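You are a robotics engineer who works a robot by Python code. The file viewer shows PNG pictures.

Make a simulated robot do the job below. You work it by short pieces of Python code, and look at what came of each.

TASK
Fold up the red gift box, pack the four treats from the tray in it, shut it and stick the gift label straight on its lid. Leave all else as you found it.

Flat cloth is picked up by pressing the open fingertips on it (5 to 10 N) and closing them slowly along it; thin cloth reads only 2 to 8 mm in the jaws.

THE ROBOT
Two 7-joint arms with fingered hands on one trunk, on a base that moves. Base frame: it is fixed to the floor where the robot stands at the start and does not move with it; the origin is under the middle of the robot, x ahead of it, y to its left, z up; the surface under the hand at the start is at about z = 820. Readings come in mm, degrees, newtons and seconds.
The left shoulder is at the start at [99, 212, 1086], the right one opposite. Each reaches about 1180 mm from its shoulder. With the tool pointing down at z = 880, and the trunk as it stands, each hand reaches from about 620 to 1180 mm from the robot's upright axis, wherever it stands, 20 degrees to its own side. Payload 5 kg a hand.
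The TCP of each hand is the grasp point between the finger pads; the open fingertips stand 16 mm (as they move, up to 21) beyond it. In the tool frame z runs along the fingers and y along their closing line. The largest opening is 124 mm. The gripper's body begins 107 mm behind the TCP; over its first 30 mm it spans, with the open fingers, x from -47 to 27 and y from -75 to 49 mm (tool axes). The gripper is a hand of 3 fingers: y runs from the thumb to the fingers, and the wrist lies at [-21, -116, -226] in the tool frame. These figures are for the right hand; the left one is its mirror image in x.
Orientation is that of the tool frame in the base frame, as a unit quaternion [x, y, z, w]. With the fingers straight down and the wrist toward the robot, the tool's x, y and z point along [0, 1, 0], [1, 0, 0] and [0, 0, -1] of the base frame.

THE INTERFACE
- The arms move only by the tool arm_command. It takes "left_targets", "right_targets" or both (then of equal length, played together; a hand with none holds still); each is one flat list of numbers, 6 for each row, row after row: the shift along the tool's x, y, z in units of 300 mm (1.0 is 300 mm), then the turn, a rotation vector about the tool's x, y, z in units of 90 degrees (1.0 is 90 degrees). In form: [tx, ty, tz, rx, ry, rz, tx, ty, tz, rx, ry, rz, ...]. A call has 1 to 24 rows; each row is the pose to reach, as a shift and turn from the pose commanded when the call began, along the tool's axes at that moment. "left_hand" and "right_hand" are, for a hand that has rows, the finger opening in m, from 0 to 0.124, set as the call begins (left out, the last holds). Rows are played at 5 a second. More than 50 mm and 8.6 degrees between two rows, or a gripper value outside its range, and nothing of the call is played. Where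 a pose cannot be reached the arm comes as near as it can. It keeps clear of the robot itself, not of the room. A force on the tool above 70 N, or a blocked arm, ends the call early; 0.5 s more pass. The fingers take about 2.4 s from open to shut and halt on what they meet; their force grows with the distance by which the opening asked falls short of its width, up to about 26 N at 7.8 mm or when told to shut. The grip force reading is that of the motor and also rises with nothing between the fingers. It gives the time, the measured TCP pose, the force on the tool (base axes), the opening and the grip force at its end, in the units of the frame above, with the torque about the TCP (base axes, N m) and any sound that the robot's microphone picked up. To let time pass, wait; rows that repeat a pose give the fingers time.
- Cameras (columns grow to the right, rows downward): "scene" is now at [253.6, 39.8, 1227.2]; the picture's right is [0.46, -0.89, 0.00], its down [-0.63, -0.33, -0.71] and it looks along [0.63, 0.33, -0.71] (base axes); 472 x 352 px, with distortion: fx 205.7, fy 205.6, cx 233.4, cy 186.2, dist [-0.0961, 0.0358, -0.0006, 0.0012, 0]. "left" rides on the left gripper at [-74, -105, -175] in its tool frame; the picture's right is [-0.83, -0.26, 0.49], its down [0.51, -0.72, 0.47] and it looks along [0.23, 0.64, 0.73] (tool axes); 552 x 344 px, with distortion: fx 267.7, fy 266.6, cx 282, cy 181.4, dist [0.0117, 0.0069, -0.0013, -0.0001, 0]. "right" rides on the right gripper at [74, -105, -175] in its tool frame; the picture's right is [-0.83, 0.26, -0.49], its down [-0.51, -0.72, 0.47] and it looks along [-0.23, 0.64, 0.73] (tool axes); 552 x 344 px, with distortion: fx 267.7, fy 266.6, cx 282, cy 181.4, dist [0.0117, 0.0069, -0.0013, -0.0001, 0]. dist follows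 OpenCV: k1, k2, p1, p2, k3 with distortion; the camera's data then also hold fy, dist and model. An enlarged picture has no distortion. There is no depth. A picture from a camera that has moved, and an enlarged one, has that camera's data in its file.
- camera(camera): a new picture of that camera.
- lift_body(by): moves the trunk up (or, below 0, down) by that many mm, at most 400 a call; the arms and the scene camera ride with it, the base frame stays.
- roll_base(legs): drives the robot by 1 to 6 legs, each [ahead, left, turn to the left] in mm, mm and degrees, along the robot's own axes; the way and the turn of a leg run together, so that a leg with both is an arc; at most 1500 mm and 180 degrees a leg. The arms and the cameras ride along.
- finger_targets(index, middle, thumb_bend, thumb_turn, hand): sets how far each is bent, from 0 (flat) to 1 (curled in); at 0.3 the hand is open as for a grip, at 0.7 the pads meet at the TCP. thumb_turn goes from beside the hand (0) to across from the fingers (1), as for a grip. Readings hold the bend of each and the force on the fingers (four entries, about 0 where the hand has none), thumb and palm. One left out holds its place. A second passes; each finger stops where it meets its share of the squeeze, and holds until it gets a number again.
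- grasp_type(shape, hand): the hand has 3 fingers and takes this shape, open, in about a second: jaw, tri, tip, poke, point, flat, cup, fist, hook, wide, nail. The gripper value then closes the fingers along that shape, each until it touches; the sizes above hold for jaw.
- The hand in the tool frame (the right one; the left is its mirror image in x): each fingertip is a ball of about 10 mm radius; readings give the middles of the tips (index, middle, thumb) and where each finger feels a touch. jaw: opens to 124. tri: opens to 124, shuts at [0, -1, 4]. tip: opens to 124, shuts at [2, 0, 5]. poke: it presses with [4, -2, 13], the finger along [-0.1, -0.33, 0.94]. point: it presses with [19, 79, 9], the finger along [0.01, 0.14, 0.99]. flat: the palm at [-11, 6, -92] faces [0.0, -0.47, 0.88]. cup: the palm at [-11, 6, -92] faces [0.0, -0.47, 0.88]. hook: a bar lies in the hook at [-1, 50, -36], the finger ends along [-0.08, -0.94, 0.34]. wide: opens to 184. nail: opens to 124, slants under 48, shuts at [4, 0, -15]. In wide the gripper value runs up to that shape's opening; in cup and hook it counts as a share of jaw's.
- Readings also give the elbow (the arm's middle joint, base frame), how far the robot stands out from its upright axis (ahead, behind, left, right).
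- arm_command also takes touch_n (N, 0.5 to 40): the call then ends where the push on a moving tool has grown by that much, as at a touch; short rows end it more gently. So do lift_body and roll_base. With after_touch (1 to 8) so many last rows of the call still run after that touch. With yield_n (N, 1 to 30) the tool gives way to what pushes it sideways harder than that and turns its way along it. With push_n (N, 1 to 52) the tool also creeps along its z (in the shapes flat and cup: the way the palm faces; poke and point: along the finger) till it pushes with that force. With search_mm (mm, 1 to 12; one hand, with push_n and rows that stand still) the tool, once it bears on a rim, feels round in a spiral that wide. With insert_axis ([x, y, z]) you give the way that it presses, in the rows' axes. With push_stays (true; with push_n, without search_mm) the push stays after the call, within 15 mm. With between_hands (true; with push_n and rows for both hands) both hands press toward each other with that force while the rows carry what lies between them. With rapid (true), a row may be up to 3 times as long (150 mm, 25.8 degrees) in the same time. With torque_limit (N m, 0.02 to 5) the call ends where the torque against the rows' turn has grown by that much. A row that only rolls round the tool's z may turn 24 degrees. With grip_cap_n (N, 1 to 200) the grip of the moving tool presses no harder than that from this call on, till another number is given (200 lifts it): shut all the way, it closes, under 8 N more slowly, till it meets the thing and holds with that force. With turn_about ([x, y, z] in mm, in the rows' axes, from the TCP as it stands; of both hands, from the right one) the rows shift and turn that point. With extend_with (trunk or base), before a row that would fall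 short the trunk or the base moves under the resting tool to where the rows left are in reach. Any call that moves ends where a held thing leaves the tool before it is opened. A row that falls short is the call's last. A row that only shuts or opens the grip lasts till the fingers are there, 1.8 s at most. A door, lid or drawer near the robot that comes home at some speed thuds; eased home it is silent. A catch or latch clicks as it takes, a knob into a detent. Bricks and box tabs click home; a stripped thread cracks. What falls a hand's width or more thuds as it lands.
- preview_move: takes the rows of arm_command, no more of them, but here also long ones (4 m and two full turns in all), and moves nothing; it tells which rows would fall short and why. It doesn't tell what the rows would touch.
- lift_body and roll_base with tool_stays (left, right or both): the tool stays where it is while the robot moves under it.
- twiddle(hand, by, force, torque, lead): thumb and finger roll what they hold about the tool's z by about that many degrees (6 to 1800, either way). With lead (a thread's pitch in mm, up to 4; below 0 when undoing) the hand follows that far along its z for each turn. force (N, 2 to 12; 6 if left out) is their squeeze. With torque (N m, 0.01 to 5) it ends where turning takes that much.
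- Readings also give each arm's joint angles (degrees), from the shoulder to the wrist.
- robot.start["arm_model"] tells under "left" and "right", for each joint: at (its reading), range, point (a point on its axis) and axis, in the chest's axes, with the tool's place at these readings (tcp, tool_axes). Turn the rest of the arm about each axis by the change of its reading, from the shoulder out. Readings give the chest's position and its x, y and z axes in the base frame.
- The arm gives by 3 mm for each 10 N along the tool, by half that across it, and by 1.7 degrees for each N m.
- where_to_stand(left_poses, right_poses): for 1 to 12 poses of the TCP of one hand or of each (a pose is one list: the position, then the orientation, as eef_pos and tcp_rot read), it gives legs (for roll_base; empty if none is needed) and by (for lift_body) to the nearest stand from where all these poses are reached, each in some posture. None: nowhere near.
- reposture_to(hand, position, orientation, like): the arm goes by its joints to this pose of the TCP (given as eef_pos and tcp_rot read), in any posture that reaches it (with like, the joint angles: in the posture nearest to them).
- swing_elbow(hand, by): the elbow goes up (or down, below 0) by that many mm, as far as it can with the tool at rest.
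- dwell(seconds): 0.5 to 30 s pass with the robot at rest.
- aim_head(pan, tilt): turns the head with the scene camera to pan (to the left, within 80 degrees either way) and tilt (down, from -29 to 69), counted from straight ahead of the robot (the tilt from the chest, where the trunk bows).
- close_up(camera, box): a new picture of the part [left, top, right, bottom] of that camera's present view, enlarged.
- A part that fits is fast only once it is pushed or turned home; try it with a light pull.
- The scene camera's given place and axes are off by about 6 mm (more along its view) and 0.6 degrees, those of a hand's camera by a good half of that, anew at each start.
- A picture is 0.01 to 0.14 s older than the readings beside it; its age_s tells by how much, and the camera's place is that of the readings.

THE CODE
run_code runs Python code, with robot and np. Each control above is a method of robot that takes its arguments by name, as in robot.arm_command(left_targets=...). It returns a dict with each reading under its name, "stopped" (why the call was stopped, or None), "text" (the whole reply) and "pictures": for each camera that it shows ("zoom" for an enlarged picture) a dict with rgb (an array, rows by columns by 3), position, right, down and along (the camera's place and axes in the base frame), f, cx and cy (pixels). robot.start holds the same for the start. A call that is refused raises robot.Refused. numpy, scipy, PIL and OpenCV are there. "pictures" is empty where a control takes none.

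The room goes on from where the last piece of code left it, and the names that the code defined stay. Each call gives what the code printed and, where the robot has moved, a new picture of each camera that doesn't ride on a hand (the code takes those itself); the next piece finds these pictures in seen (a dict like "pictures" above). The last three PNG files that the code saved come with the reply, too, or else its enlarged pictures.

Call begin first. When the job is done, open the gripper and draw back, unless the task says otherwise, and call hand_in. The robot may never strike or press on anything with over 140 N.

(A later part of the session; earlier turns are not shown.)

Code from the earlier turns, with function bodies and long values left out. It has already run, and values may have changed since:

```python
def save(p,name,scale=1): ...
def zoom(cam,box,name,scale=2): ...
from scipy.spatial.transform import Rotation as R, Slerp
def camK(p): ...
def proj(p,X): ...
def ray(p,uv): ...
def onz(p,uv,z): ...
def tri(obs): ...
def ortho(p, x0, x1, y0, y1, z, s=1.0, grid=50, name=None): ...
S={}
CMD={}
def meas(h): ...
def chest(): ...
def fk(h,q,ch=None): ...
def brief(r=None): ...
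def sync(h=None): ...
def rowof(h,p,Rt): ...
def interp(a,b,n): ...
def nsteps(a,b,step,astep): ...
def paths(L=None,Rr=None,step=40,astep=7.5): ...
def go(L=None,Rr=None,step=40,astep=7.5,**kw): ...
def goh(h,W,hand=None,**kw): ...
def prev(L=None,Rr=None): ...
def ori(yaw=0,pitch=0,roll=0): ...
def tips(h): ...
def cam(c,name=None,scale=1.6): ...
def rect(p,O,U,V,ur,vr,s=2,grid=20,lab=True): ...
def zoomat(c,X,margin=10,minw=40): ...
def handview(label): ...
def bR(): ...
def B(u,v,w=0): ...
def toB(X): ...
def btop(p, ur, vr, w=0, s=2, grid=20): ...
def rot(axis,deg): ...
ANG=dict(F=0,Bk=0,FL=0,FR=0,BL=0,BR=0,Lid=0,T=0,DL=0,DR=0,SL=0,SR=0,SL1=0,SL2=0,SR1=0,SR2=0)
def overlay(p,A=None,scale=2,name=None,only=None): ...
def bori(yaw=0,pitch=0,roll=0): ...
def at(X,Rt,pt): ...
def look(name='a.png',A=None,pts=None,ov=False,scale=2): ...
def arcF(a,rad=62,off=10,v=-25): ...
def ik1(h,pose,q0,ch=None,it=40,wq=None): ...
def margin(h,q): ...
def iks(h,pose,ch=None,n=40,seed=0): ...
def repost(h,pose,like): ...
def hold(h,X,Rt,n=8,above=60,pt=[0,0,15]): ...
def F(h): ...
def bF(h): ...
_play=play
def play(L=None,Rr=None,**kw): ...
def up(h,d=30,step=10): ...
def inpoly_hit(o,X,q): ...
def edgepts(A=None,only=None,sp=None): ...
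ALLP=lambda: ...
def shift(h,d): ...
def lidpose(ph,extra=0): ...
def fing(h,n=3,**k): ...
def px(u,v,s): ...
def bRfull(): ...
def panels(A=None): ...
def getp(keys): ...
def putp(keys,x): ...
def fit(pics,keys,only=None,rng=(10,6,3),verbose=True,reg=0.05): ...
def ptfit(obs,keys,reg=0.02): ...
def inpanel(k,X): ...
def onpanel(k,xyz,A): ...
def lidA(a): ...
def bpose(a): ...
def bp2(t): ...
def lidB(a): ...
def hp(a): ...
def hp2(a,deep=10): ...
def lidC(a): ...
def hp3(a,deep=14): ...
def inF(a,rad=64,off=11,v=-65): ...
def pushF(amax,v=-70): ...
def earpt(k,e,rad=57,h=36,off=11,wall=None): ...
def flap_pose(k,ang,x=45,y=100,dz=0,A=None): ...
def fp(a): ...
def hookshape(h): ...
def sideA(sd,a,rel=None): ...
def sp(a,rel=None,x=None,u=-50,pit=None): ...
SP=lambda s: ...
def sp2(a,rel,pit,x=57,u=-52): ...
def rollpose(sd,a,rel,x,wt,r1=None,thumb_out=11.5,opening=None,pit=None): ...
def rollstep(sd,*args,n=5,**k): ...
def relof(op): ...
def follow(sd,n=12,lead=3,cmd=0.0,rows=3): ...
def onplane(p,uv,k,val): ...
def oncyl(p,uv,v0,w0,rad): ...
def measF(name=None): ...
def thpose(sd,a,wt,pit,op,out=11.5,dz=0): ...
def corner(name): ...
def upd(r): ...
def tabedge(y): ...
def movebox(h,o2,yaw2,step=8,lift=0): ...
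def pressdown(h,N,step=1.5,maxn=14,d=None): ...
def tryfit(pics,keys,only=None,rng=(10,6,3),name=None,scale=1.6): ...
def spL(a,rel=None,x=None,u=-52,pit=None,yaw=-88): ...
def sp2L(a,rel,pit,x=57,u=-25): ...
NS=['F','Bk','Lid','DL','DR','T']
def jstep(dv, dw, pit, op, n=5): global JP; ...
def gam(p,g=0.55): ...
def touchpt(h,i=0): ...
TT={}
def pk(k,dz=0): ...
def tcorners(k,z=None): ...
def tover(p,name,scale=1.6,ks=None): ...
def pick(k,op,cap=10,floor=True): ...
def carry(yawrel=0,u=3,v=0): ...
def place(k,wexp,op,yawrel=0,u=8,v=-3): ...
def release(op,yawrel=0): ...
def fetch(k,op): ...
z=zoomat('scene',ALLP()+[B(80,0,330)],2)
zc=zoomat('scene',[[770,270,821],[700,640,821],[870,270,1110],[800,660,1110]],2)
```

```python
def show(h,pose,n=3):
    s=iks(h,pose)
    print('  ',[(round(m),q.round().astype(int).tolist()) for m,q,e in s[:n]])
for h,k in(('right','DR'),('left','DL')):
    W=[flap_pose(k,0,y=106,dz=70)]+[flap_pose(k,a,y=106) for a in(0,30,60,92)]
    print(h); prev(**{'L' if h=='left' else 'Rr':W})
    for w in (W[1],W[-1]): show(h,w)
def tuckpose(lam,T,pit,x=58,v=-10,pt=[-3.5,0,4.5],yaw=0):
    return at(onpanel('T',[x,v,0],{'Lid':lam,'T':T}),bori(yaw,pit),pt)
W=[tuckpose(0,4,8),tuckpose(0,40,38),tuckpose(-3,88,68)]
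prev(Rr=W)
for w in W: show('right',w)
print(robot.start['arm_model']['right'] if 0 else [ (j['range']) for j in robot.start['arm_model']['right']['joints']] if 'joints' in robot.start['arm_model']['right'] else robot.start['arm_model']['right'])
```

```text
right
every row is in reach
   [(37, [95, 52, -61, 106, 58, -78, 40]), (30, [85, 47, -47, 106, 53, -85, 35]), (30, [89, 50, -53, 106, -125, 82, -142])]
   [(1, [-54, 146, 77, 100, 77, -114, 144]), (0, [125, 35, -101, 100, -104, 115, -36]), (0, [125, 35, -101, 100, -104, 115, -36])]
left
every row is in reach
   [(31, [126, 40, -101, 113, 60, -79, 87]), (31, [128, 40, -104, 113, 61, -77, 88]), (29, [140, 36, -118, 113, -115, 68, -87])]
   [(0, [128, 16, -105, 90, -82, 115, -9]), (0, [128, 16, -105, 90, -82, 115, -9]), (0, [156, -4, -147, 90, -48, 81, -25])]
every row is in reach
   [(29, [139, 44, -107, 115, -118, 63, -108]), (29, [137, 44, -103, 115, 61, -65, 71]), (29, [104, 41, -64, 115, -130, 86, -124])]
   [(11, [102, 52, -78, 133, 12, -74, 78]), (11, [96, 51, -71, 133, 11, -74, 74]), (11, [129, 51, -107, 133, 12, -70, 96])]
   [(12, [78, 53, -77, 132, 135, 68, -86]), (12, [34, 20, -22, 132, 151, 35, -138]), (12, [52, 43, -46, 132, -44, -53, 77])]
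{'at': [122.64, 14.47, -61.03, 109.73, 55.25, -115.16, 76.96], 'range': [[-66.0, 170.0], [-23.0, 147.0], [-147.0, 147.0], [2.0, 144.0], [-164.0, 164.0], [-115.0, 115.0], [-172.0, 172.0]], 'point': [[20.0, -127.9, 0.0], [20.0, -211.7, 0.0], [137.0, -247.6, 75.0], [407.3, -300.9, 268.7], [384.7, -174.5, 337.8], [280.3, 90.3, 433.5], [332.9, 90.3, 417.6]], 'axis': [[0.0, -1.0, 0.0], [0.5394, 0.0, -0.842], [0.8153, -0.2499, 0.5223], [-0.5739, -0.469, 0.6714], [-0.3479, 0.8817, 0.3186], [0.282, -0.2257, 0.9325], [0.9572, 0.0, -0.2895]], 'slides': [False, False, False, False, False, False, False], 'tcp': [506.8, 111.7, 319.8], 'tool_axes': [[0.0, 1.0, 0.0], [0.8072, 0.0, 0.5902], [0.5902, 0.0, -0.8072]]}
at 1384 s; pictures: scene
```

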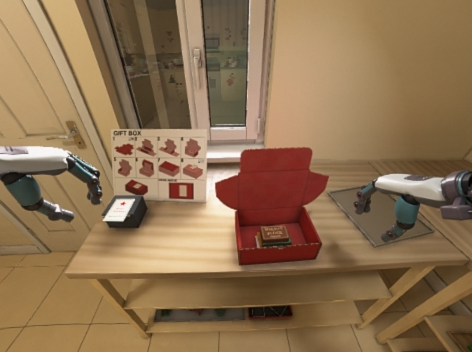

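```python
def flap_pose2(k,ang,x=46,y=108,dz=0,tilt=30,A=None,pit=0):
    a={k:ang}; a.update(A or {}); o,M=panels(a)[1][k]; e,t,n=M.T
    upv=t if k=='DR' else -t
    uu=np.cos(np.radians(tilt))*upv+np.sin(np.radians(tilt))*e
    Rt=R.from_matrix(np.c_[np.cross(-n,-uu),-n,-uu])*R.from_euler('x',-pit,degrees=True)
    return at(o+e*x+upv*y+uu*dz,Rt,[-3.5 if k=='DR' else 3.5,0,4.5])
for h,k in(('right','DR'),('left','DL')):
  for tilt in(20,35):
    print(h,tilt)
    for a in(0,45,92): show(h,flap_pose2(k,a,tilt=tilt),3)
```

```text
right 20
   [(41, [85, 54, -48, 103, 71, -69, 38]), (41, [93, 57, -60, 103, 75, -63, 40]), (36, [75, 46, -32, 103, 65, -79, 34])]
   [(26, [95, 55, -65, 118, -135, 89, -81]), (26, [109, 57, -83, 118, -130, 82, -75]), (26, [127, 57, -104, 118, -126, 74, -69])]
   [(6, [-55, 140, 78, 113, 64, -109, 158]), (0, [60, -23, 1, 113, -63, -110, 55]), (0, [60, -23, 1, 113, -63, -110, 55])]
right 35
   [(45, [90, 60, -59, 99, 90, -53, 35]), (45, [82, 57, -48, 99, 86, -58, 35]), (45, [72, 50, -31, 99, 79, -68, 34])]
   [(22, [122, 64, -102, 122, -136, 62, -59]), (22, [86, 61, -59, 122, -139, 74, -73]), (22, [104, 64, -80, 122, -137, 68, -66])]
   [(4, [118, 43, -97, 120, 47, -111, 166]), (2, [125, 42, -105, 120, 51, -107, 170]), (2, [-55, 138, 75, 120, 51, -107, 170])]
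left 20
   [(27, [84, 42, -51, 117, 47, -85, 75]), (27, [81, 40, -47, 117, -134, 88, -107]), (27, [86, 43, -54, 117, 48, -84, 76])]
   [(8, [112, 36, -87, 119, 51, -107, 137]), (4, [106, 35, -79, 119, -134, 111, -47]), (1, [-48, 146, 71, 119, 61, -92, 147])]
   [(0, [128, 17, -105, 101, -95, 115, 7]), (0, [128, 17, -105, 101, -95, 115, 7])]
left 35
   [(25, [70, 41, -36, 119, 47, -77, 73]), (25, [81, 49, -52, 119, 51, -67, 82]), (25, [86, 51, -59, 119, 52, -64, 85])]
   [(17, [123, 40, -102, 127, 44, -93, 155]), (9, [97, 39, -74, 127, 32, -106, 138]), (8, [96, 39, -73, 127, 31, -107, 137])]
   [(13, [146, 7, -127, 107, 91, -95, -159]), (0, [129, 16, -109, 107, 76, -115, -161]), (0, [129, 16, -109, 107, -104, 115, 19])]
at 1384 s; pictures: none, as the robot has not moved
```

```python
def flap_pose2(h,k,ang,x=46,y=108,dz=0,tilt=0,A=None,pit=0):
    a={k:ang}; a.update(A or {}); o,M=panels(a)[1][k]; e,t,n=M.T
    upv=t if k=='DR' else -t
    uu=np.cos(np.radians(tilt))*upv+np.sin(np.radians(tilt))*e
    Rt=R.from_matrix(np.c_[np.cross(-n,-uu),-n,-uu])*R.from_euler('x',-pit,degrees=True)
    return at(o+e*x+upv*y+uu*dz,Rt,[-3.5 if h=='right' else 3.5,0,4.5])
for h,k in(('left','DR'),('right','DL')):
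  for tilt in(0,15):
    print(h,tilt)
    for a in(0,45,92):
        w=flap_pose2(h,k,a,tilt=tilt); s=[x for x in iks(h,w) if x[1][5]<0 and x[1][1]<90]
        print('  ',[(round(m),q.round().astype(int).tolist(),e.round().tolist()) for m,q,e in s[:2]], toB(w[0]+w[1].apply([21 if h=='left' else -21,-116,-226])).round())
```

```text
left 0
   [(26, [117, 3, -89, 81, 56, -89, 88], [471.0, 270.0, 1242.0]), (26, [120, 3, -93, 81, 59, -86, 89], [471.0, 270.0, 1265.0])] [ -17. -140.  426.]
   [(34, [103, 11, -72, 91, 56, -77, 41], [451.0, 343.0, 1142.0]), (33, [99, 10, -67, 91, 52, -81, 37], [445.0, 329.0, 1108.0])] [ -3. -50. 425.]
   [(41, [113, 18, -85, 85, 100, -59, -18], [447.0, 393.0, 1216.0]), (40, [123, 17, -98, 85, 112, -50, -21], [446.0, 391.0, 1284.0])] [ 75.   5. 421.]
left 15
   [(18, [119, -5, -93, 72, 58, -97, 79], [471.0, 205.0, 1262.0]), (16, [118, -5, -91, 72, 55, -99, 78], [471.0, 206.0, 1248.0])] [ -17. -200.  422.]
   [(29, [104, 7, -74, 92, 44, -86, 38], [457.0, 306.0, 1143.0]), (28, [102, 6, -72, 92, 43, -87, 37], [455.0, 302.0, 1131.0])] [-46. -92. 424.]
   [(42, [111, 19, -82, 95, 79, -58, -11], [440.0, 407.0, 1197.0]), (42, [124, 19, -99, 95, 90, -44, -9], [440.0, 406.0, 1295.0])] [ 14.   8. 421.]
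right 0
   [(38, [132, 23, -107, 105, 66, -67, 82], [483.0, -296.0, 1350.0]), (37, [133, 23, -108, 105, 66, -66, 82], [482.0, -294.0, 1355.0])] [-17. 140. 426.]
   [(38, [106, 33, -75, 106, 74, -67, 19], [464.0, -371.0, 1169.0]), (38, [103, 32, -72, 106, 73, -69, 19], [463.0, -368.0, 1153.0])] [ -3.  50. 425.]
   [(36, [126, 33, -102, 93, 128, -58, -51], [467.0, -371.0, 1300.0]), (24, [90, 25, -50, 93, 92, -91, -39], [451.0, -318.0, 1059.0])] [ 75.  -5. 421.]
right 15
   [(35, [132, 16, -107, 102, 64, -80, 77], [493.0, -240.0, 1354.0]), (31, [127, 17, -102, 102, 61, -84, 74], [499.0, -248.0, 1318.0])] [-17. 200. 422.]
   [(32, [95, 27, -64, 112, 53, -83, 16], [460.0, -332.0, 1092.0]), (32, [104, 30, -75, 112, 58, -74, 22], [470.0, -353.0, 1159.0])] [-46.  92. 424.]
   [(40, [121, 38, -95, 104, 108, -50, -45], [450.0, -411.0, 1268.0]), (32, [87, 29, -49, 104, 83, -83, -42], [432.0, -351.0, 1044.0])] [ 14.  -8. 421.]
at 1384 s; pictures: none, as the robot has not moved
```

```python
def holdfront(h,v,du=0,N=7):
    Rp=bori(0,2.5); kw='Rr' if h=='right' else 'L'; hk='rh' if h=='right' else 'lh'
    W=[(B(-85,v,150),Rp)]
    t=prev(**{kw:W+[(B(-78,v,52),Rp)]})
    if 'every row' not in t: return
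    go(**{kw:W,hk:0.04},step=30,quiet=True); play(**{kw:[CMD[h]]*3},quiet=True)
    r=go(**{kw:[(B(-78+du,v,110),Rp),(B(-78+du,v,54),Rp)]},step=8,touch_n=3,quiet=True)
    if r['stopped']: return
    r=play(**{kw:[CMD[h]]*8,hk:0.0},grip_cap_n=200,quiet=True); print(toB(tips(h)).round().tolist(),S[h+'_finger forces'],bF(h))
    pressdown(h,N)
holdfront('right',-62,du=0)
z=zoomat('scene',ALLP()+[B(80,0,330)],2); fit([z],['x','y','yaw','F','Bk','Lid','DL','DR','T'],only=NS,rng=(8,4,3))
W=[(B(-60,150,330),bori(-15,5)),(B(-10,-120,335),bori(0,3)),flap_pose2('left','DR',ANG['DR'],tilt=10,dz=95),flap_pose2('left','DR',ANG['DR'],tilt=10,dz=55)]
t=prev(L=W)
if 'every row' in t:
    go(L=W,lh=0.042,step=30,quiet=True); brief()
    pl=cam('left'); overlay(pl,None,1.6,'b.png')
look('a.png',ov=True);
```

```text
every row is in reach
   # 1394.1 ['heard: click, click']
  > heard: click, click
[[-69.0, -50.0, 51.0], [-68.0, -78.0, 52.0], [-85.0, -60.0, 52.0]] [18.4, 5.4, 0.0, 0.0, 24.0, 0.1] [-0.9 -0.4  0. ]
right press [-2.2 -0.2  9.7] [[-71.0, -56.0, 49.0], [-70.0, -78.0, 50.0], [-88.0, -62.0, 49.0]]
{'x': 608.8, 'y': -1.9, 'yaw': 15.2, 'F': 92.1, 'Bk': 87.1, 'Lid': -0.0, 'DL': 3.9, 'DR': -3.6, 'T': 3.8} n 289 med 0.1
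every row is in reach
   # 1404.0 ['heard: click, click, click, click']
l p=[ 746.7 -141.4 1068.8] F=[ 0.5  0.3 -0.3] w=43.1 ff=[0.0, 0.0, 0.0, 0.0, 0.0, 0.0] q=[125, -5, -94, 70, 65, -96, 83]
r p=[552.4 -84.  872.8] F=[ 1.7 -1.   8.7] w=2.2 ff=[18.7, 8.3, 0.0, 0.0, 24.6, 0.0] q=[66, 55, -54, 133, 31, -79, 57]
at 1406 s; pictures: scene, b.png, a.png
```

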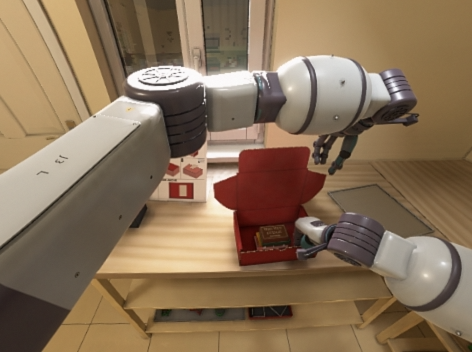

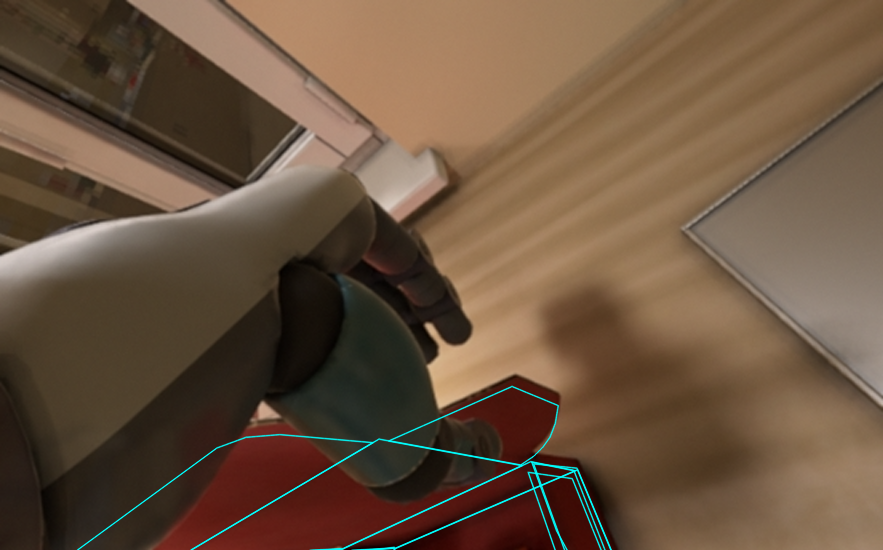

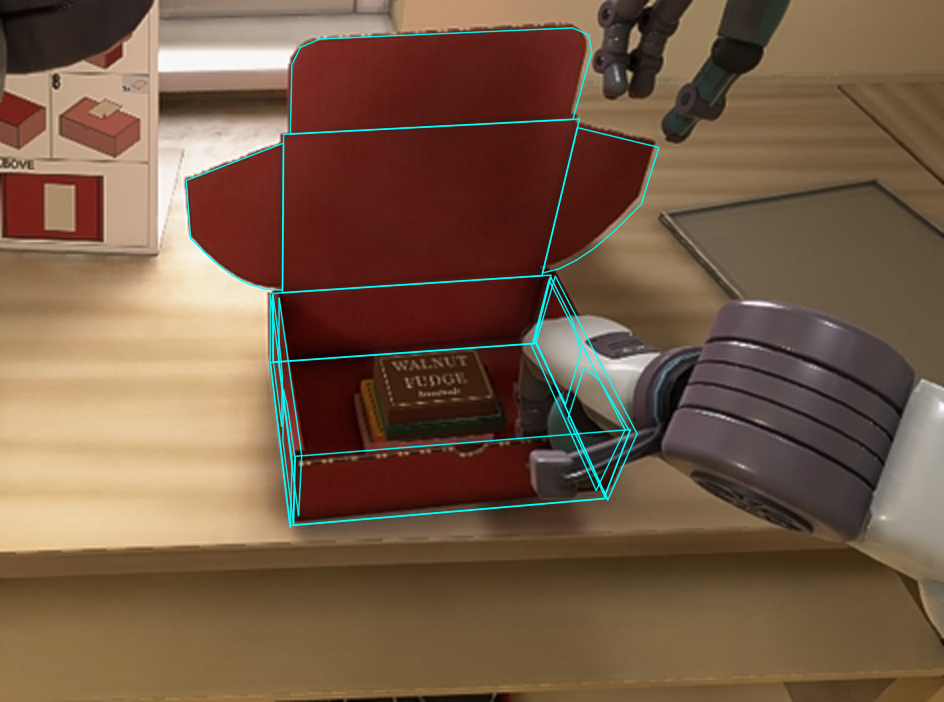

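```python
z=zoomat('scene',[B(-90,140,0),B(-90,-140,0),B(90,140,100),B(90,-140,100)],2); save(gam(z,0.7),'a.png',2)
z0=zoomat('scene',ALLP()+[B(80,0,330)],2)
fit([z0],['x','y','yaw','F','Bk','Lid','DL','DR','T'],only=NS,rng=(8,4,3))
p=zoomat('right',[B(-80,122,0),B(80,122,0),B(-80,122,90),B(80,122,90),B(0,90,0)],4); save(gam(p,0.7),'b.png',1.7)
pr=cam('right'); tryfit([pr],['x','y','yaw','F','Bk','Lid'],only=['F','Bk','SL','IL','Lid','DL','DR'],name='c.png');
print(toB(tips('right')),S['right_wrist_torque'])
```

```text
{'x': 612.6, 'y': -0.3, 'yaw': 15.6, 'F': 87.6, 'Bk': 86.4, 'Lid': 1.2, 'DL': 4.8, 'DR': -4.1, 'T': 3.7} n 264 med 0.33
{'x': 614.1, 'y': -2.3, 'yaw': 15.3, 'F': 86.7, 'Bk': 88.4, 'Lid': -3.0} n 171 med 0.14
  offset in box frame [ 1.  -2.3  0. ]
[[-71.8 -58.8  46.1]
 [-71.  -79.9  47.5]
 [-88.4 -64.2  48.3]] [0.07, -0.1, 0.03]
at 1406 s; pictures: a.png, b.png, c.png
```

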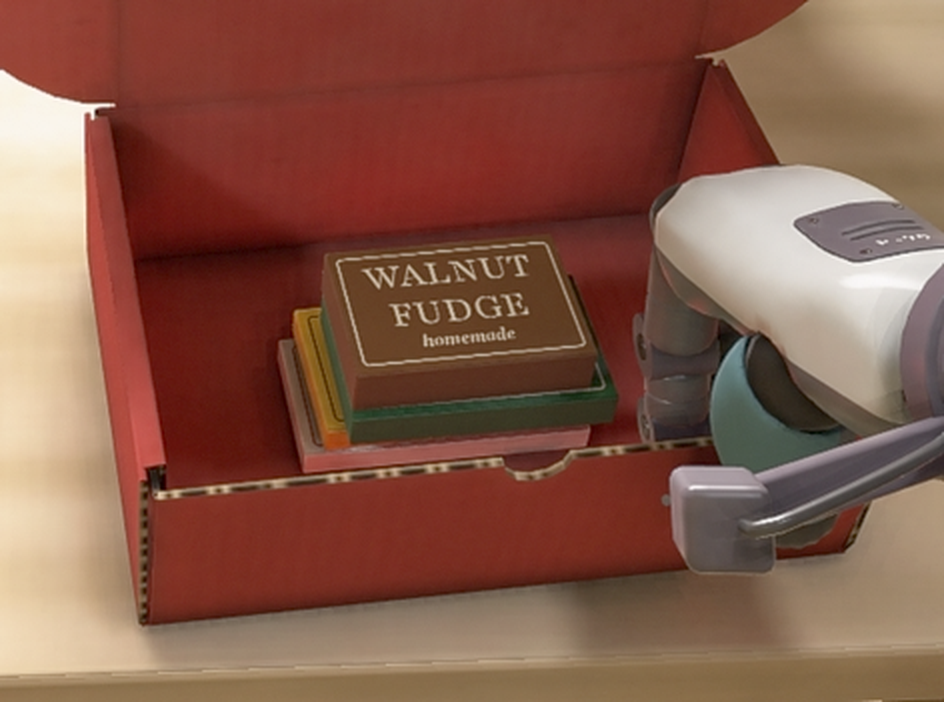

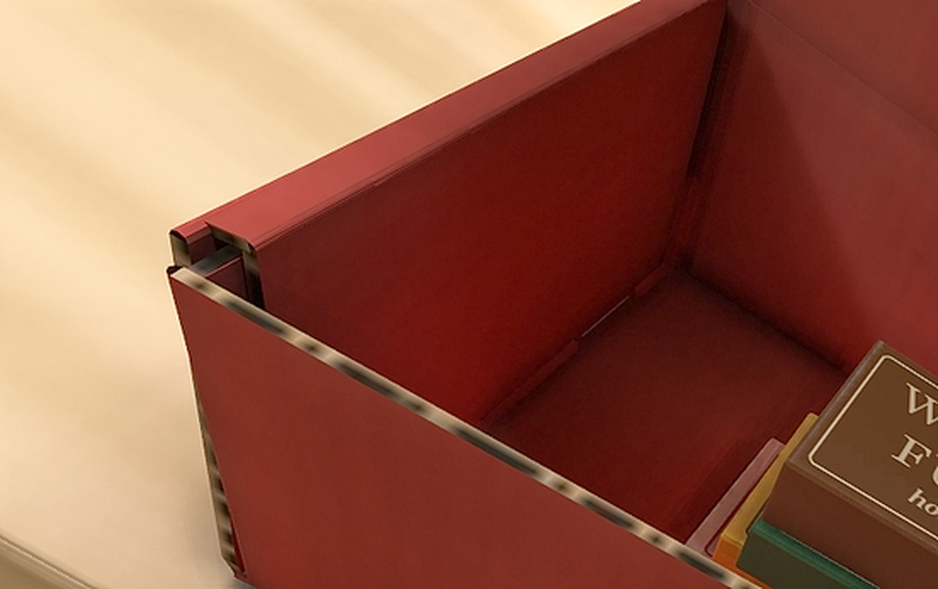

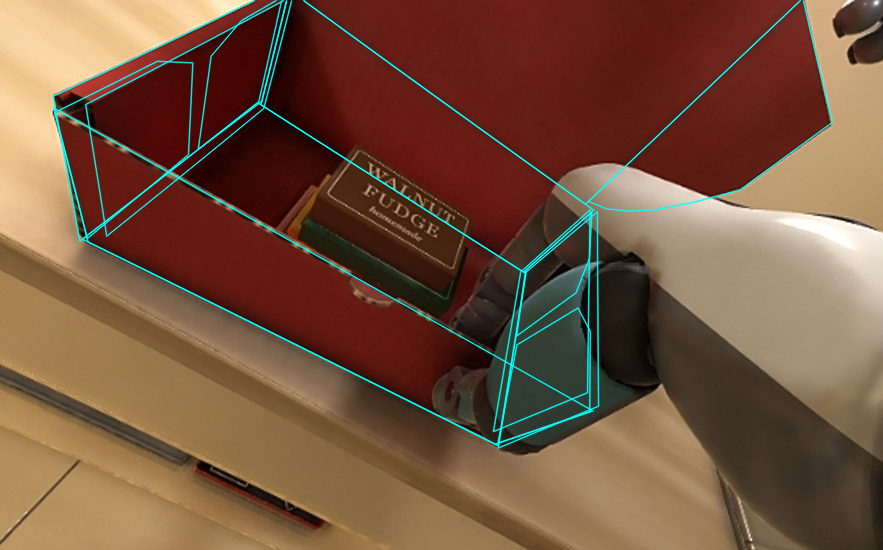

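```python
for i in range(2):
    tgt=shift('right',[1.7,0,0]); _play(None,[tgt]*3,quiet=True); upd(robot.dwell(seconds=0.5)); print(bF('right'),toB(tips('right')).round().tolist())
z0=zoomat('scene',ALLP()+[B(80,0,330)],2); ANG['F']=90
fit([z0],['x','y','yaw','F','Bk','Lid','DL','DR','T'],only=NS,rng=(8,4,3))
z=zoomat('scene',[B(-90,140,0),B(-90,-140,0),B(90,140,100),B(90,-140,100)],2); save(gam(z,0.7),'a.png',2)
p=zoomat('right',[B(-80,122,0),B(80,122,0),B(-80,122,90),B(80,122,90),B(0,90,0)],4); save(gam(p,0.7),'b.png',1.7)
pl=cam('left'); overlay(pl,None,1.6,'c.png');
```

```text
[-0.6  1.7  8.5] [[-71.0, -59.0, 46.0], [-71.0, -80.0, 48.0], [-88.0, -64.0, 48.0]]
[-3.  -0.1  8.5] [[-71.0, -58.0, 46.0], [-70.0, -79.0, 48.0], [-87.0, -63.0, 48.0]]
{'x': 612.7, 'y': -0.5, 'yaw': 15.7, 'F': 89.4, 'Bk': 86.4, 'Lid': 1.0, 'DL': 5.2, 'DR': -3.9, 'T': 4.1} n 267 med 0.36
at 1408 s; pictures: scene, a.png, b.png, c.png
```

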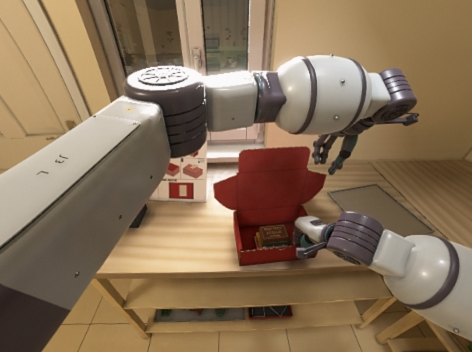

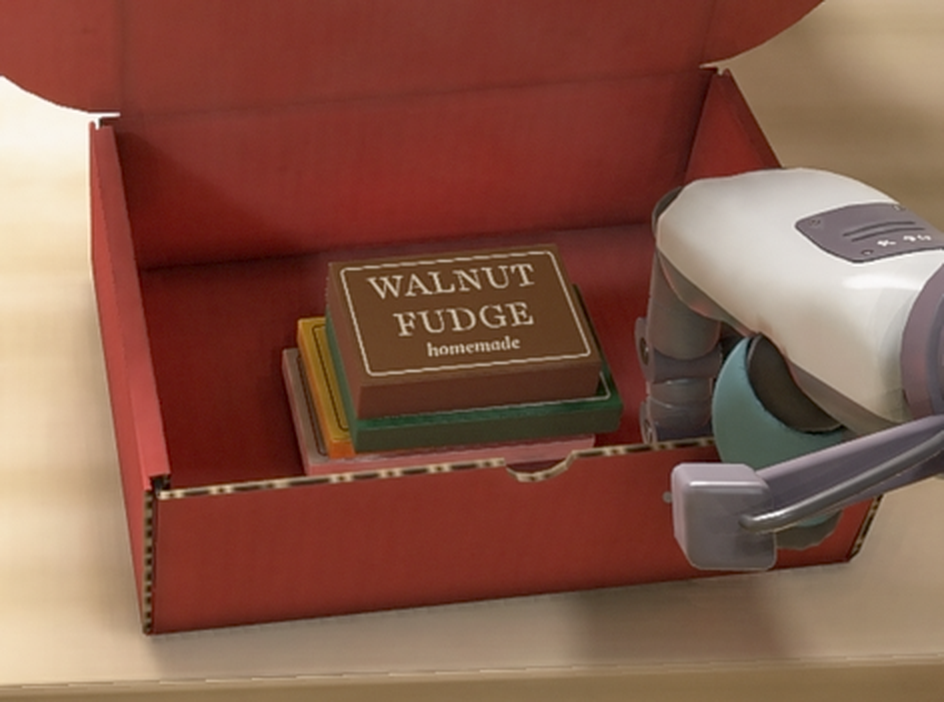

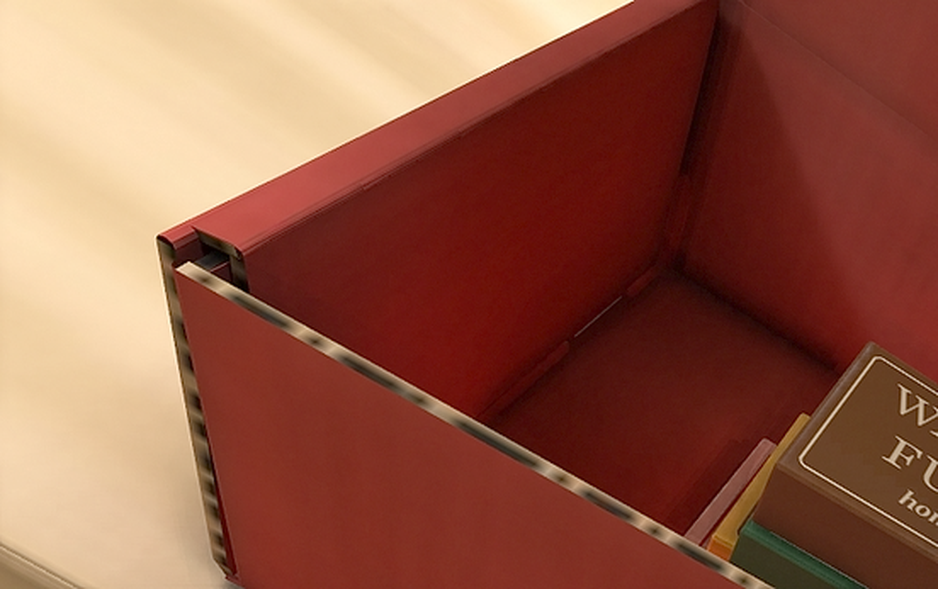

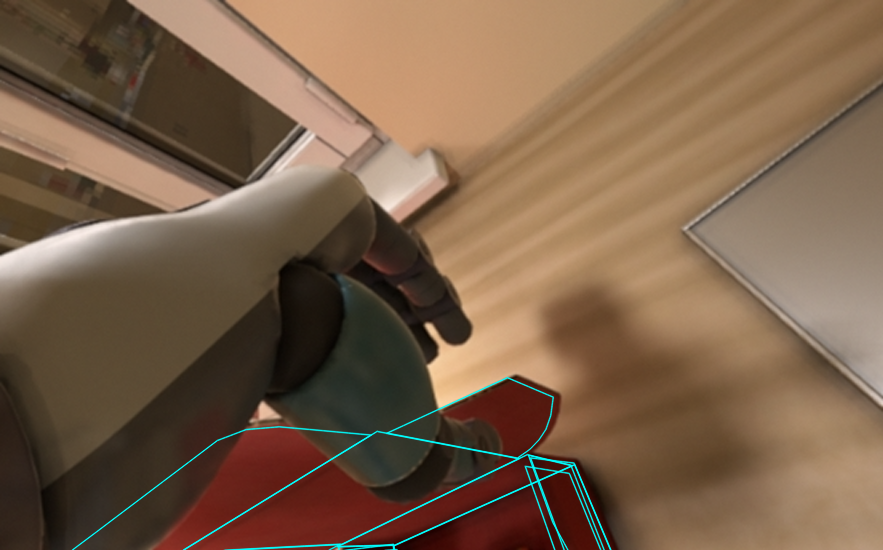

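```python
_play(None,[shift('right',[1.2,0,0])]*2,quiet=True)
a0=ANG['DR']
r=go(L=[flap_pose2('left','DR',a0,x=48,tilt=10,dz=50),flap_pose2('left','DR',a0,x=48,tilt=10)],step=8,touch_n=3,quiet=True)
if not r['stopped']:
    r=play(L=[CMD['left']]*8,lh=0.0,grip_cap_n=200,quiet=True); print(S['left_gripper_width'],S['left_finger forces'],bF('left'),[inpanel('DR',t).round() for t in tips('left')])
    for a in (10,25,40,55):
        r=go(L=flap_pose2('left','DR',a,x=48,tilt=10),astep=3,quiet=True); print(a,S['left_gripper_width'],S['left_finger forces'],bF('left'),S['left_wrist_torque'],'R',bF('right'))
        if r['stopped']: break
    ANG['DR']=a
look('a.png',ov=True); pr=cam('right'); overlay(pr,None,1.6,'b.png');
```

```text
0.1 [15.9, 8.3, 0.1, 0.0, 23.8, 0.0] [1. 0. 0.] [array([ 59., 105.,  -8.]), array([ 36., 111.,  -9.]), array([ 51., 109.,   8.])]
10 0.1 [16.8, 8.0, 0.0, 0.1, 23.7, 0.0] [ 1.1 -0.6  1.2] [-0.04, -0.07, -0.02] R [-1.1 -0.3 10.6]
25 0.1 [17.2, 7.8, 0.1, 0.0, 23.5, 0.1] [ 0.6 -1.2 -1. ] [-0.01, -0.05, 0.03] R [-2.5 -0.4 10.5]
40 0.1 [17.6, 8.0, 0.1, 0.1, 23.9, 0.0] [-0.1 -1.2  0.2] [-0.01, -0.05, 0.02] R [-1.6  0.7 10.3]
55 0.1 [17.6, 8.3, 0.1, 0.0, 24.1, 0.0] [ 1.6 -2.1 -0.6] [-0.02, -0.07, 0.02] R [-2.1  0.3 10.3]
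at 1421 s; pictures: scene, a.png, b.png
```

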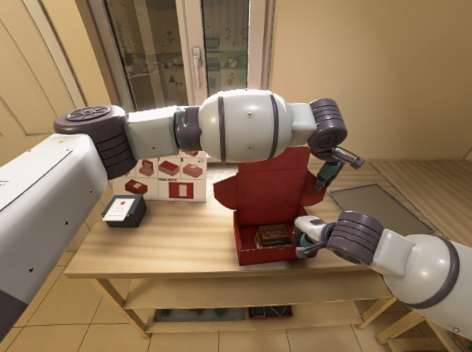

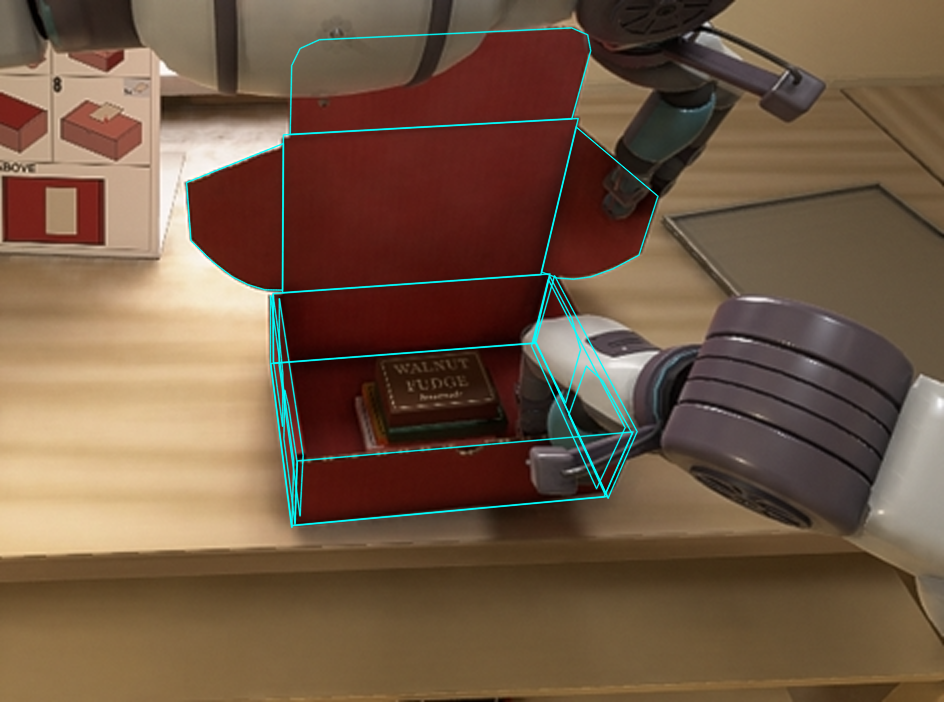

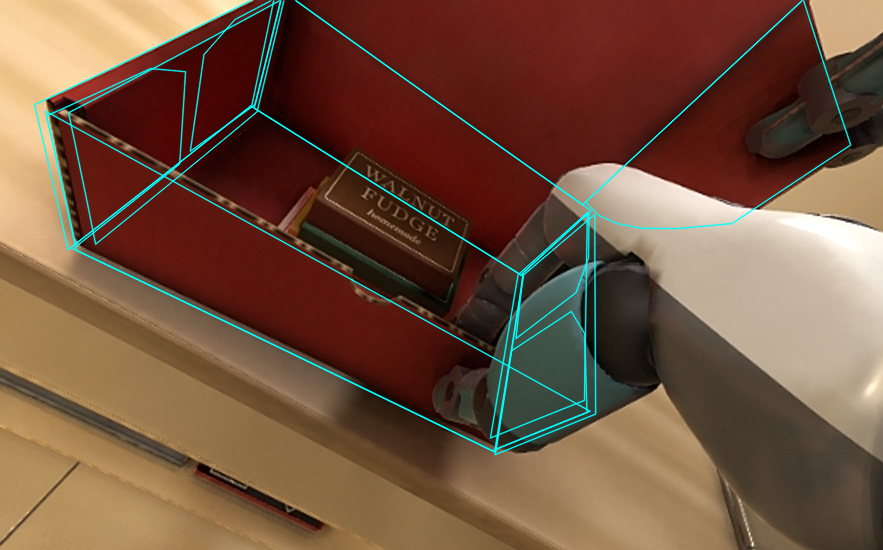

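```python
for a in (70,85,97):
    r=go(L=flap_pose2('left','DR',a,x=48,tilt=10),astep=3,quiet=True); print(a,S['left_gripper_width'],S['left_finger forces'],bF('left'),S['left_wrist_torque'],'R',bF('right'))
    if r['stopped']: break
ANG['DR']=a
look('a.png',ov=True)
r=go(L=flap_pose2('left','DR',72,x=48,tilt=10),astep=4,quiet=True); print(bF('left'),S['left_wrist_torque'])
play(L=[CMD['left']]*6,lh=0.04,quiet=True); print(S['left_finger forces'])
go(L=flap_pose2('left','DR',72,x=48,tilt=10,dz=75),step=12,quiet=True)
W=[(B(-30,-120,320),bori(-55,3)),(B(-90,130,300),bori(-40,5)),(B(-120,200,220),bori(-20,5))]
t=prev(L=W)
if 'every row' in t: go(L=W,step=25,quiet=True)
ANG['DR']=68
z0=zoomat('scene',ALLP()+[B(80,0,330)],2)
fit([z0],['x','y','yaw','F','Bk','Lid','DL','DR','T'],only=NS,rng=(8,4,3)); overlay(z0,None,2,'b.png'); brief()
```

```text
70 0.1 [17.6, 8.5, 0.0, 0.0, 24.2, 0.1] [ 0.9 -2.4 -2.1] [-0.02, -0.05, 0.0] R [-0.2  1.1 11.6]
85 0.1 [17.4, 8.5, 0.0, 0.0, 24.1, 0.1] [ 1.5 -2.  -1.1] [-0.04, -0.03, -0.02] R [ 0.5  0.8 10.3]
97 0.1 [17.3, 8.7, 0.0, 0.0, 24.1, 0.1] [ 0.8 -2.5 -1.7] [-0.01, 0.01, 0.0] R [-0.1  1.  10.4]
[ 0.6 -0.2 -1.7] [-0.05, -0.07, 0.02]
[0.0, 0.0, 0.0, 0.0, 0.0, 0.0]
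left hand would fall short: row 3 (row 3: joint 4 at its end (1 is at the shoulder); short by 47.0 mm and 9.0 degrees; the last pose is in reach with the trunk moved by 100.0 mm; with extend_with the robot looks for a place from which the rows are in reach)
{'x': 613.0, 'y': 0.6, 'yaw': 15.9, 'F': 89.6, 'Bk': 86.9, 'Lid': 1.5, 'DL': 5.5, 'DR': 60.5, 'T': 3.8} n 293 med 0.35
l p=[ 678.4 -119.1 1093. ] F=[0.  0.7 0.3] w=42.0 ff=[0.0, 0.0, 0.0, 0.0, 0.1, 0.1] q=[122, 16, -86, 94, 77, -62, 18]
r p=[555.7 -82.7 870.9] F=[ 0.7 -1.  10.1] w=0.9 ff=[17.3, 8.5, 0.1, 0.0, 24.5, 0.1] q=[66, 55, -54, 132, 31, -79, 57]
at 1432 s; pictures: scene, a.png, b.png
```

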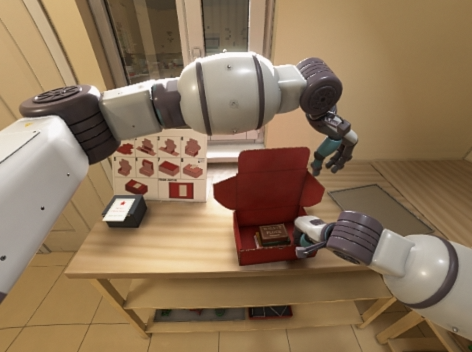

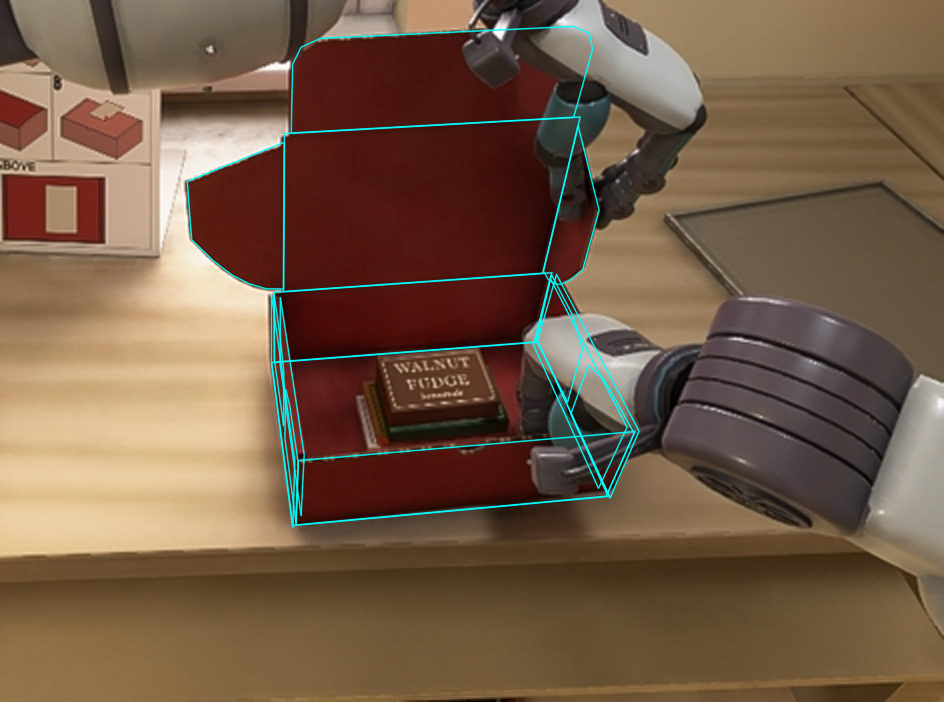

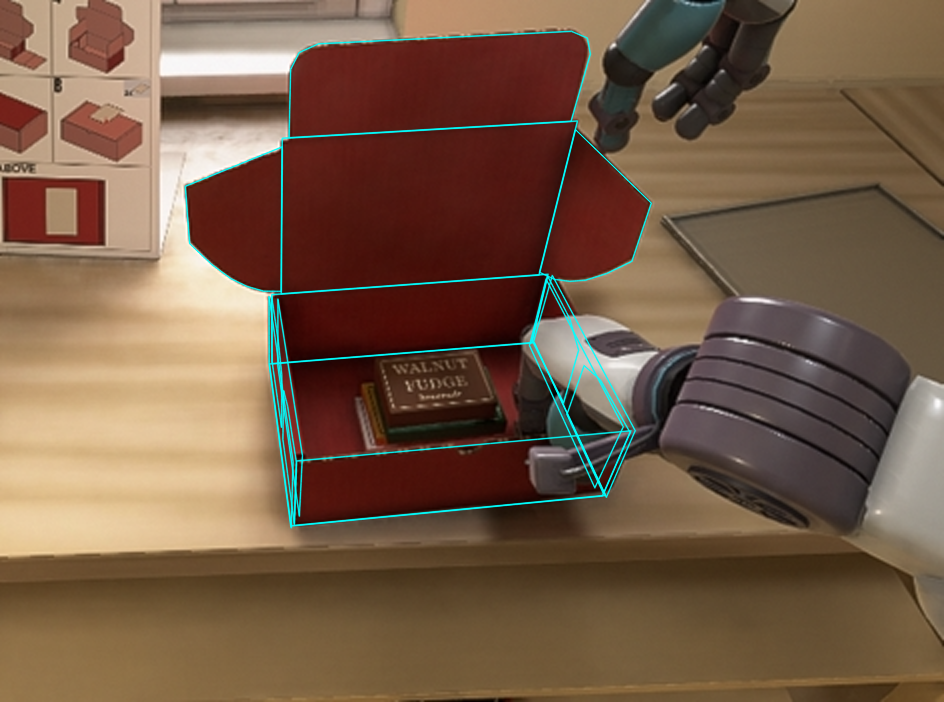

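```python
W=[(B(-30,-120,320),bori(-55,3)),(B(-70,100,300),bori(-50,5)),(B(-70,220,230),bori(-50,5))]
t=prev(L=W)
if 'every row' in t: go(L=W,step=25,quiet=True)
_play(None,interp(CMD['right'],shift('right',[-1,0,3]),2),quiet=True)
play(Rr=[CMD['right']]*6,rh=0.036,quiet=True); sync('right'); up('right',100,15)
upd(robot.grasp_type(shape='point',hand='left')); upd(robot.dwell(seconds=1.5)); PL=np.array(S['left_fingertips'][0]); print(PL)
z0=zoomat('scene',ALLP()+[B(80,0,330)],2)
fit([z0],['x','y','yaw','F','Bk','Lid','DL','DR','T'],only=NS,rng=(8,4,3)); overlay(z0,None,2,'b.png')
Lq=bori(-50,2)
prev(L=[at(B(-55,119,130),Lq,PL),at(B(-55,119,92),Lq,PL)]); brief()
show('left',at(B(-55,119,92),Lq,PL))
```

```text
every row is in reach
[-18.9  78.9  -0.2]
{'x': 614.8, 'y': 1.9, 'yaw': 16.6, 'F': 86.8, 'Bk': 89.2, 'Lid': 0.0, 'DL': -3.1, 'DR': 59.1, 'T': 0.2} n 287 med 0.46
every row is in reach
l p=[ 485.7  193.9 1051. ] F=[0.4 0.2 0.7] w=0.0 ff=[0.1, 0.1, 0.0, 0.1, 0.0, 0.1] q=[116, 65, -86, 138, 66, -59, 41]
r p=[555.4 -80.6 973.2] F=[-0.8 -1.1 -0.8] w=35.4 ff=[0.1, 0.1, 0.0, 0.1, 0.0, 0.0] q=[74, 54, -49, 135, 42, -88, 56]
   [(7, [39, 14, -12, 137, 32, -105, -4]), (7, [44, 28, -21, 137, 39, -96, 9]), (7, [59, 48, -43, 137, -135, 79, -152])]
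at 1445 s; pictures: scene, b.png
```

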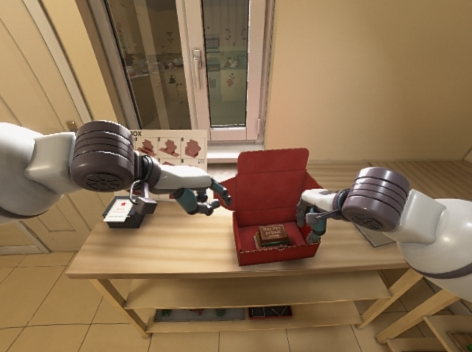

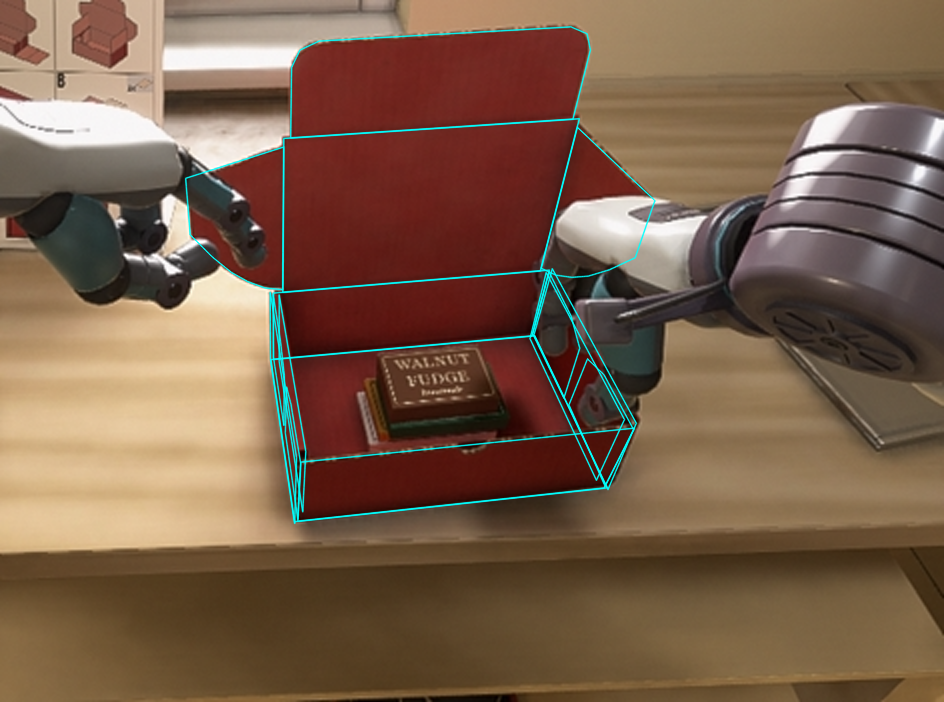

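```python
go(Rr=(B(-70,-90,230),bori(10,3)),step=25,quiet=True)
r=upd(robot.roll_base(legs=[[-70,0,0]])); sync(); print(S['robot x, y, heading'])
def fitall(name=None,keys=['x','y','yaw','F','Bk','Lid','DL','DR','T'],rng=(8,4,3)):
    z0=zoomat('scene',[B(-100,200),B(-100,-200),B(90,200,230),B(90,-200,230),B(90,0,330)],2)
    fit([z0],keys,only=NS+['SL','SR'],rng=rng)
    if name: overlay(z0,None,2,name)
    return z0
z0=fitall('a.png')
r=go(L=[at(B(-55,119,135),Lq,PL),at(B(-55,119,103),Lq,PL)],step=15,touch_n=3,quiet=True)
z=zoomat('scene',[B(-95,140,0),B(-60,70,95),B(-95,70,0),B(-40,140,125)],2); save(z,'b.png',2); brief()
```

```text
[-125.7, 17.5, 5.0]
{'x': 615.2, 'y': 1.6, 'yaw': 16.9, 'F': 86.7, 'Bk': 88.5, 'Lid': -0.2, 'DL': 4.6, 'DR': 62.8, 'T': 5.1} n 380 med 0.39
l p=[470.7 157.3 922.5] F=[ 0.1 -0.6  0. ] w=0.0 ff=[0.0, 0.1, 0.0, 0.1, 0.0, 0.0] q=[108, 56, -93, 129, 54, -54, 44]
r p=[ 501.8 -113.2 1053.1] F=[ 0.6  0.  -0.5] w=35.4 ff=[0.0, 0.1, 0.0, 0.0, 0.1, 0.1] q=[82, 59, -43, 132, 60, -83, 40]
at 1454 s; pictures: scene, a.png, b.png
```

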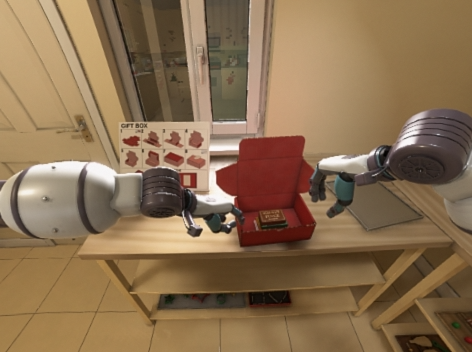

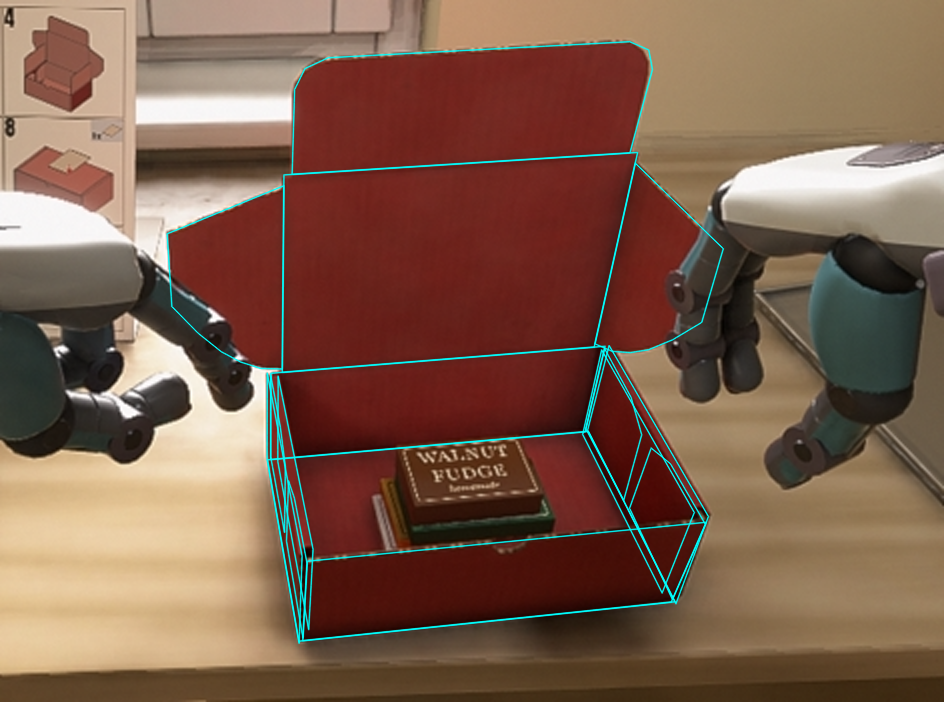

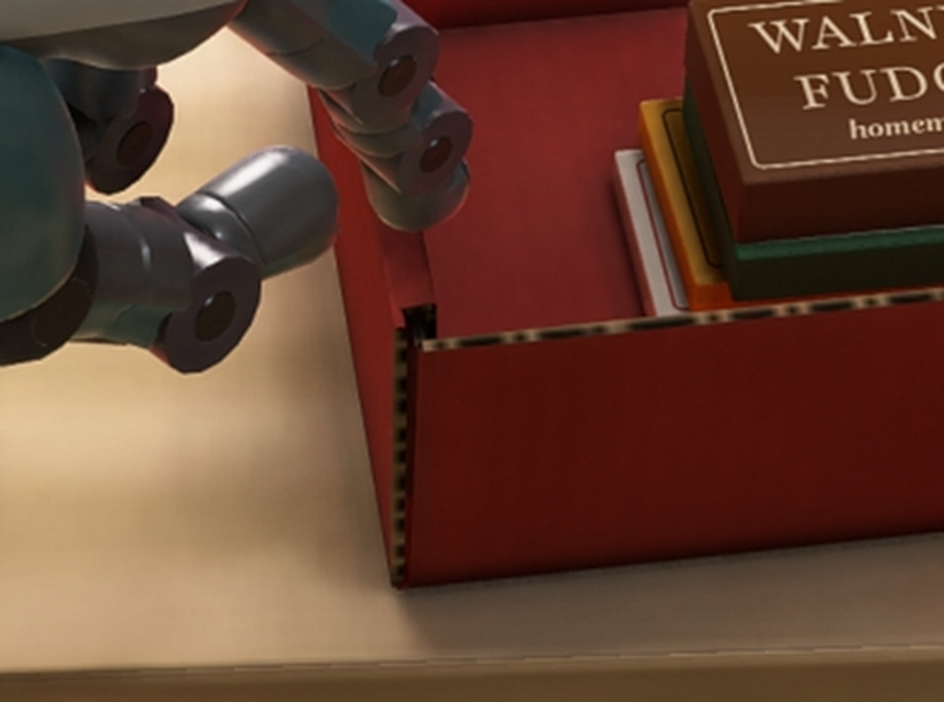

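```python
a0=ANG['DL']
W=[(B(-40,-60,335),bori(5,3)),(B(0,120,345),bori(0,3)),flap_pose2('right','DL',a0,x=48,tilt=10,dz=100),flap_pose2('right','DL',a0,x=48,tilt=10,dz=55)]
t=prev(Rr=W+[flap_pose2('right','DL',a,x=48,tilt=10) for a in (a0,50,97)])
if 'every row' in t:
    go(Rr=W,rh=0.042,step=30,quiet=True)
    sync('left'); go(L=at(B(-55,121,101),Lq,PL),step=3,quiet=True)
    r=go(L=shift('left',[0,0,-12]),step=1.5,touch_n=2.5,quiet=True); print(toB(tips('left')[0]),touchpt('left'))
    pressdown('left',11,step=2.5)
    pr=cam('right'); overlay(pr,None,1.6,'b.png')
    look('a.png',ov=True); brief()
```

```text
every row is in reach
STOPPED stopped in row 8 (left hand): the force on the tool changed by as much as was asked; the commanded pose now lies on the row's line, as far along as the tool got
[-58.7 120.9  91.9] [-58.4 119.1  84.9]
left press [-0.7  1.6 13.2] [[-57.0, 121.0, 90.0], [-91.0, 213.0, 154.0], [-87.0, 153.0, 119.0]]
l p=[470.6 159.9 907.1] F=[-1.1  1.3 13.2] w=0.1 ff=[14.3, 0.0, 0.0, 0.0, 0.0, 0.1] q=[106, 57, -93, 129, 49, -52, 45]
r p=[ 637.8  191.2 1073.2] F=[-0.5  0.7  0.4] w=40.8 ff=[0.0, 0.1, 0.1, 0.0, 0.0, 0.0] q=[104, 15, -66, 95, 44, -97, 47]
at 1466 s; pictures: scene, b.png, a.png
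```

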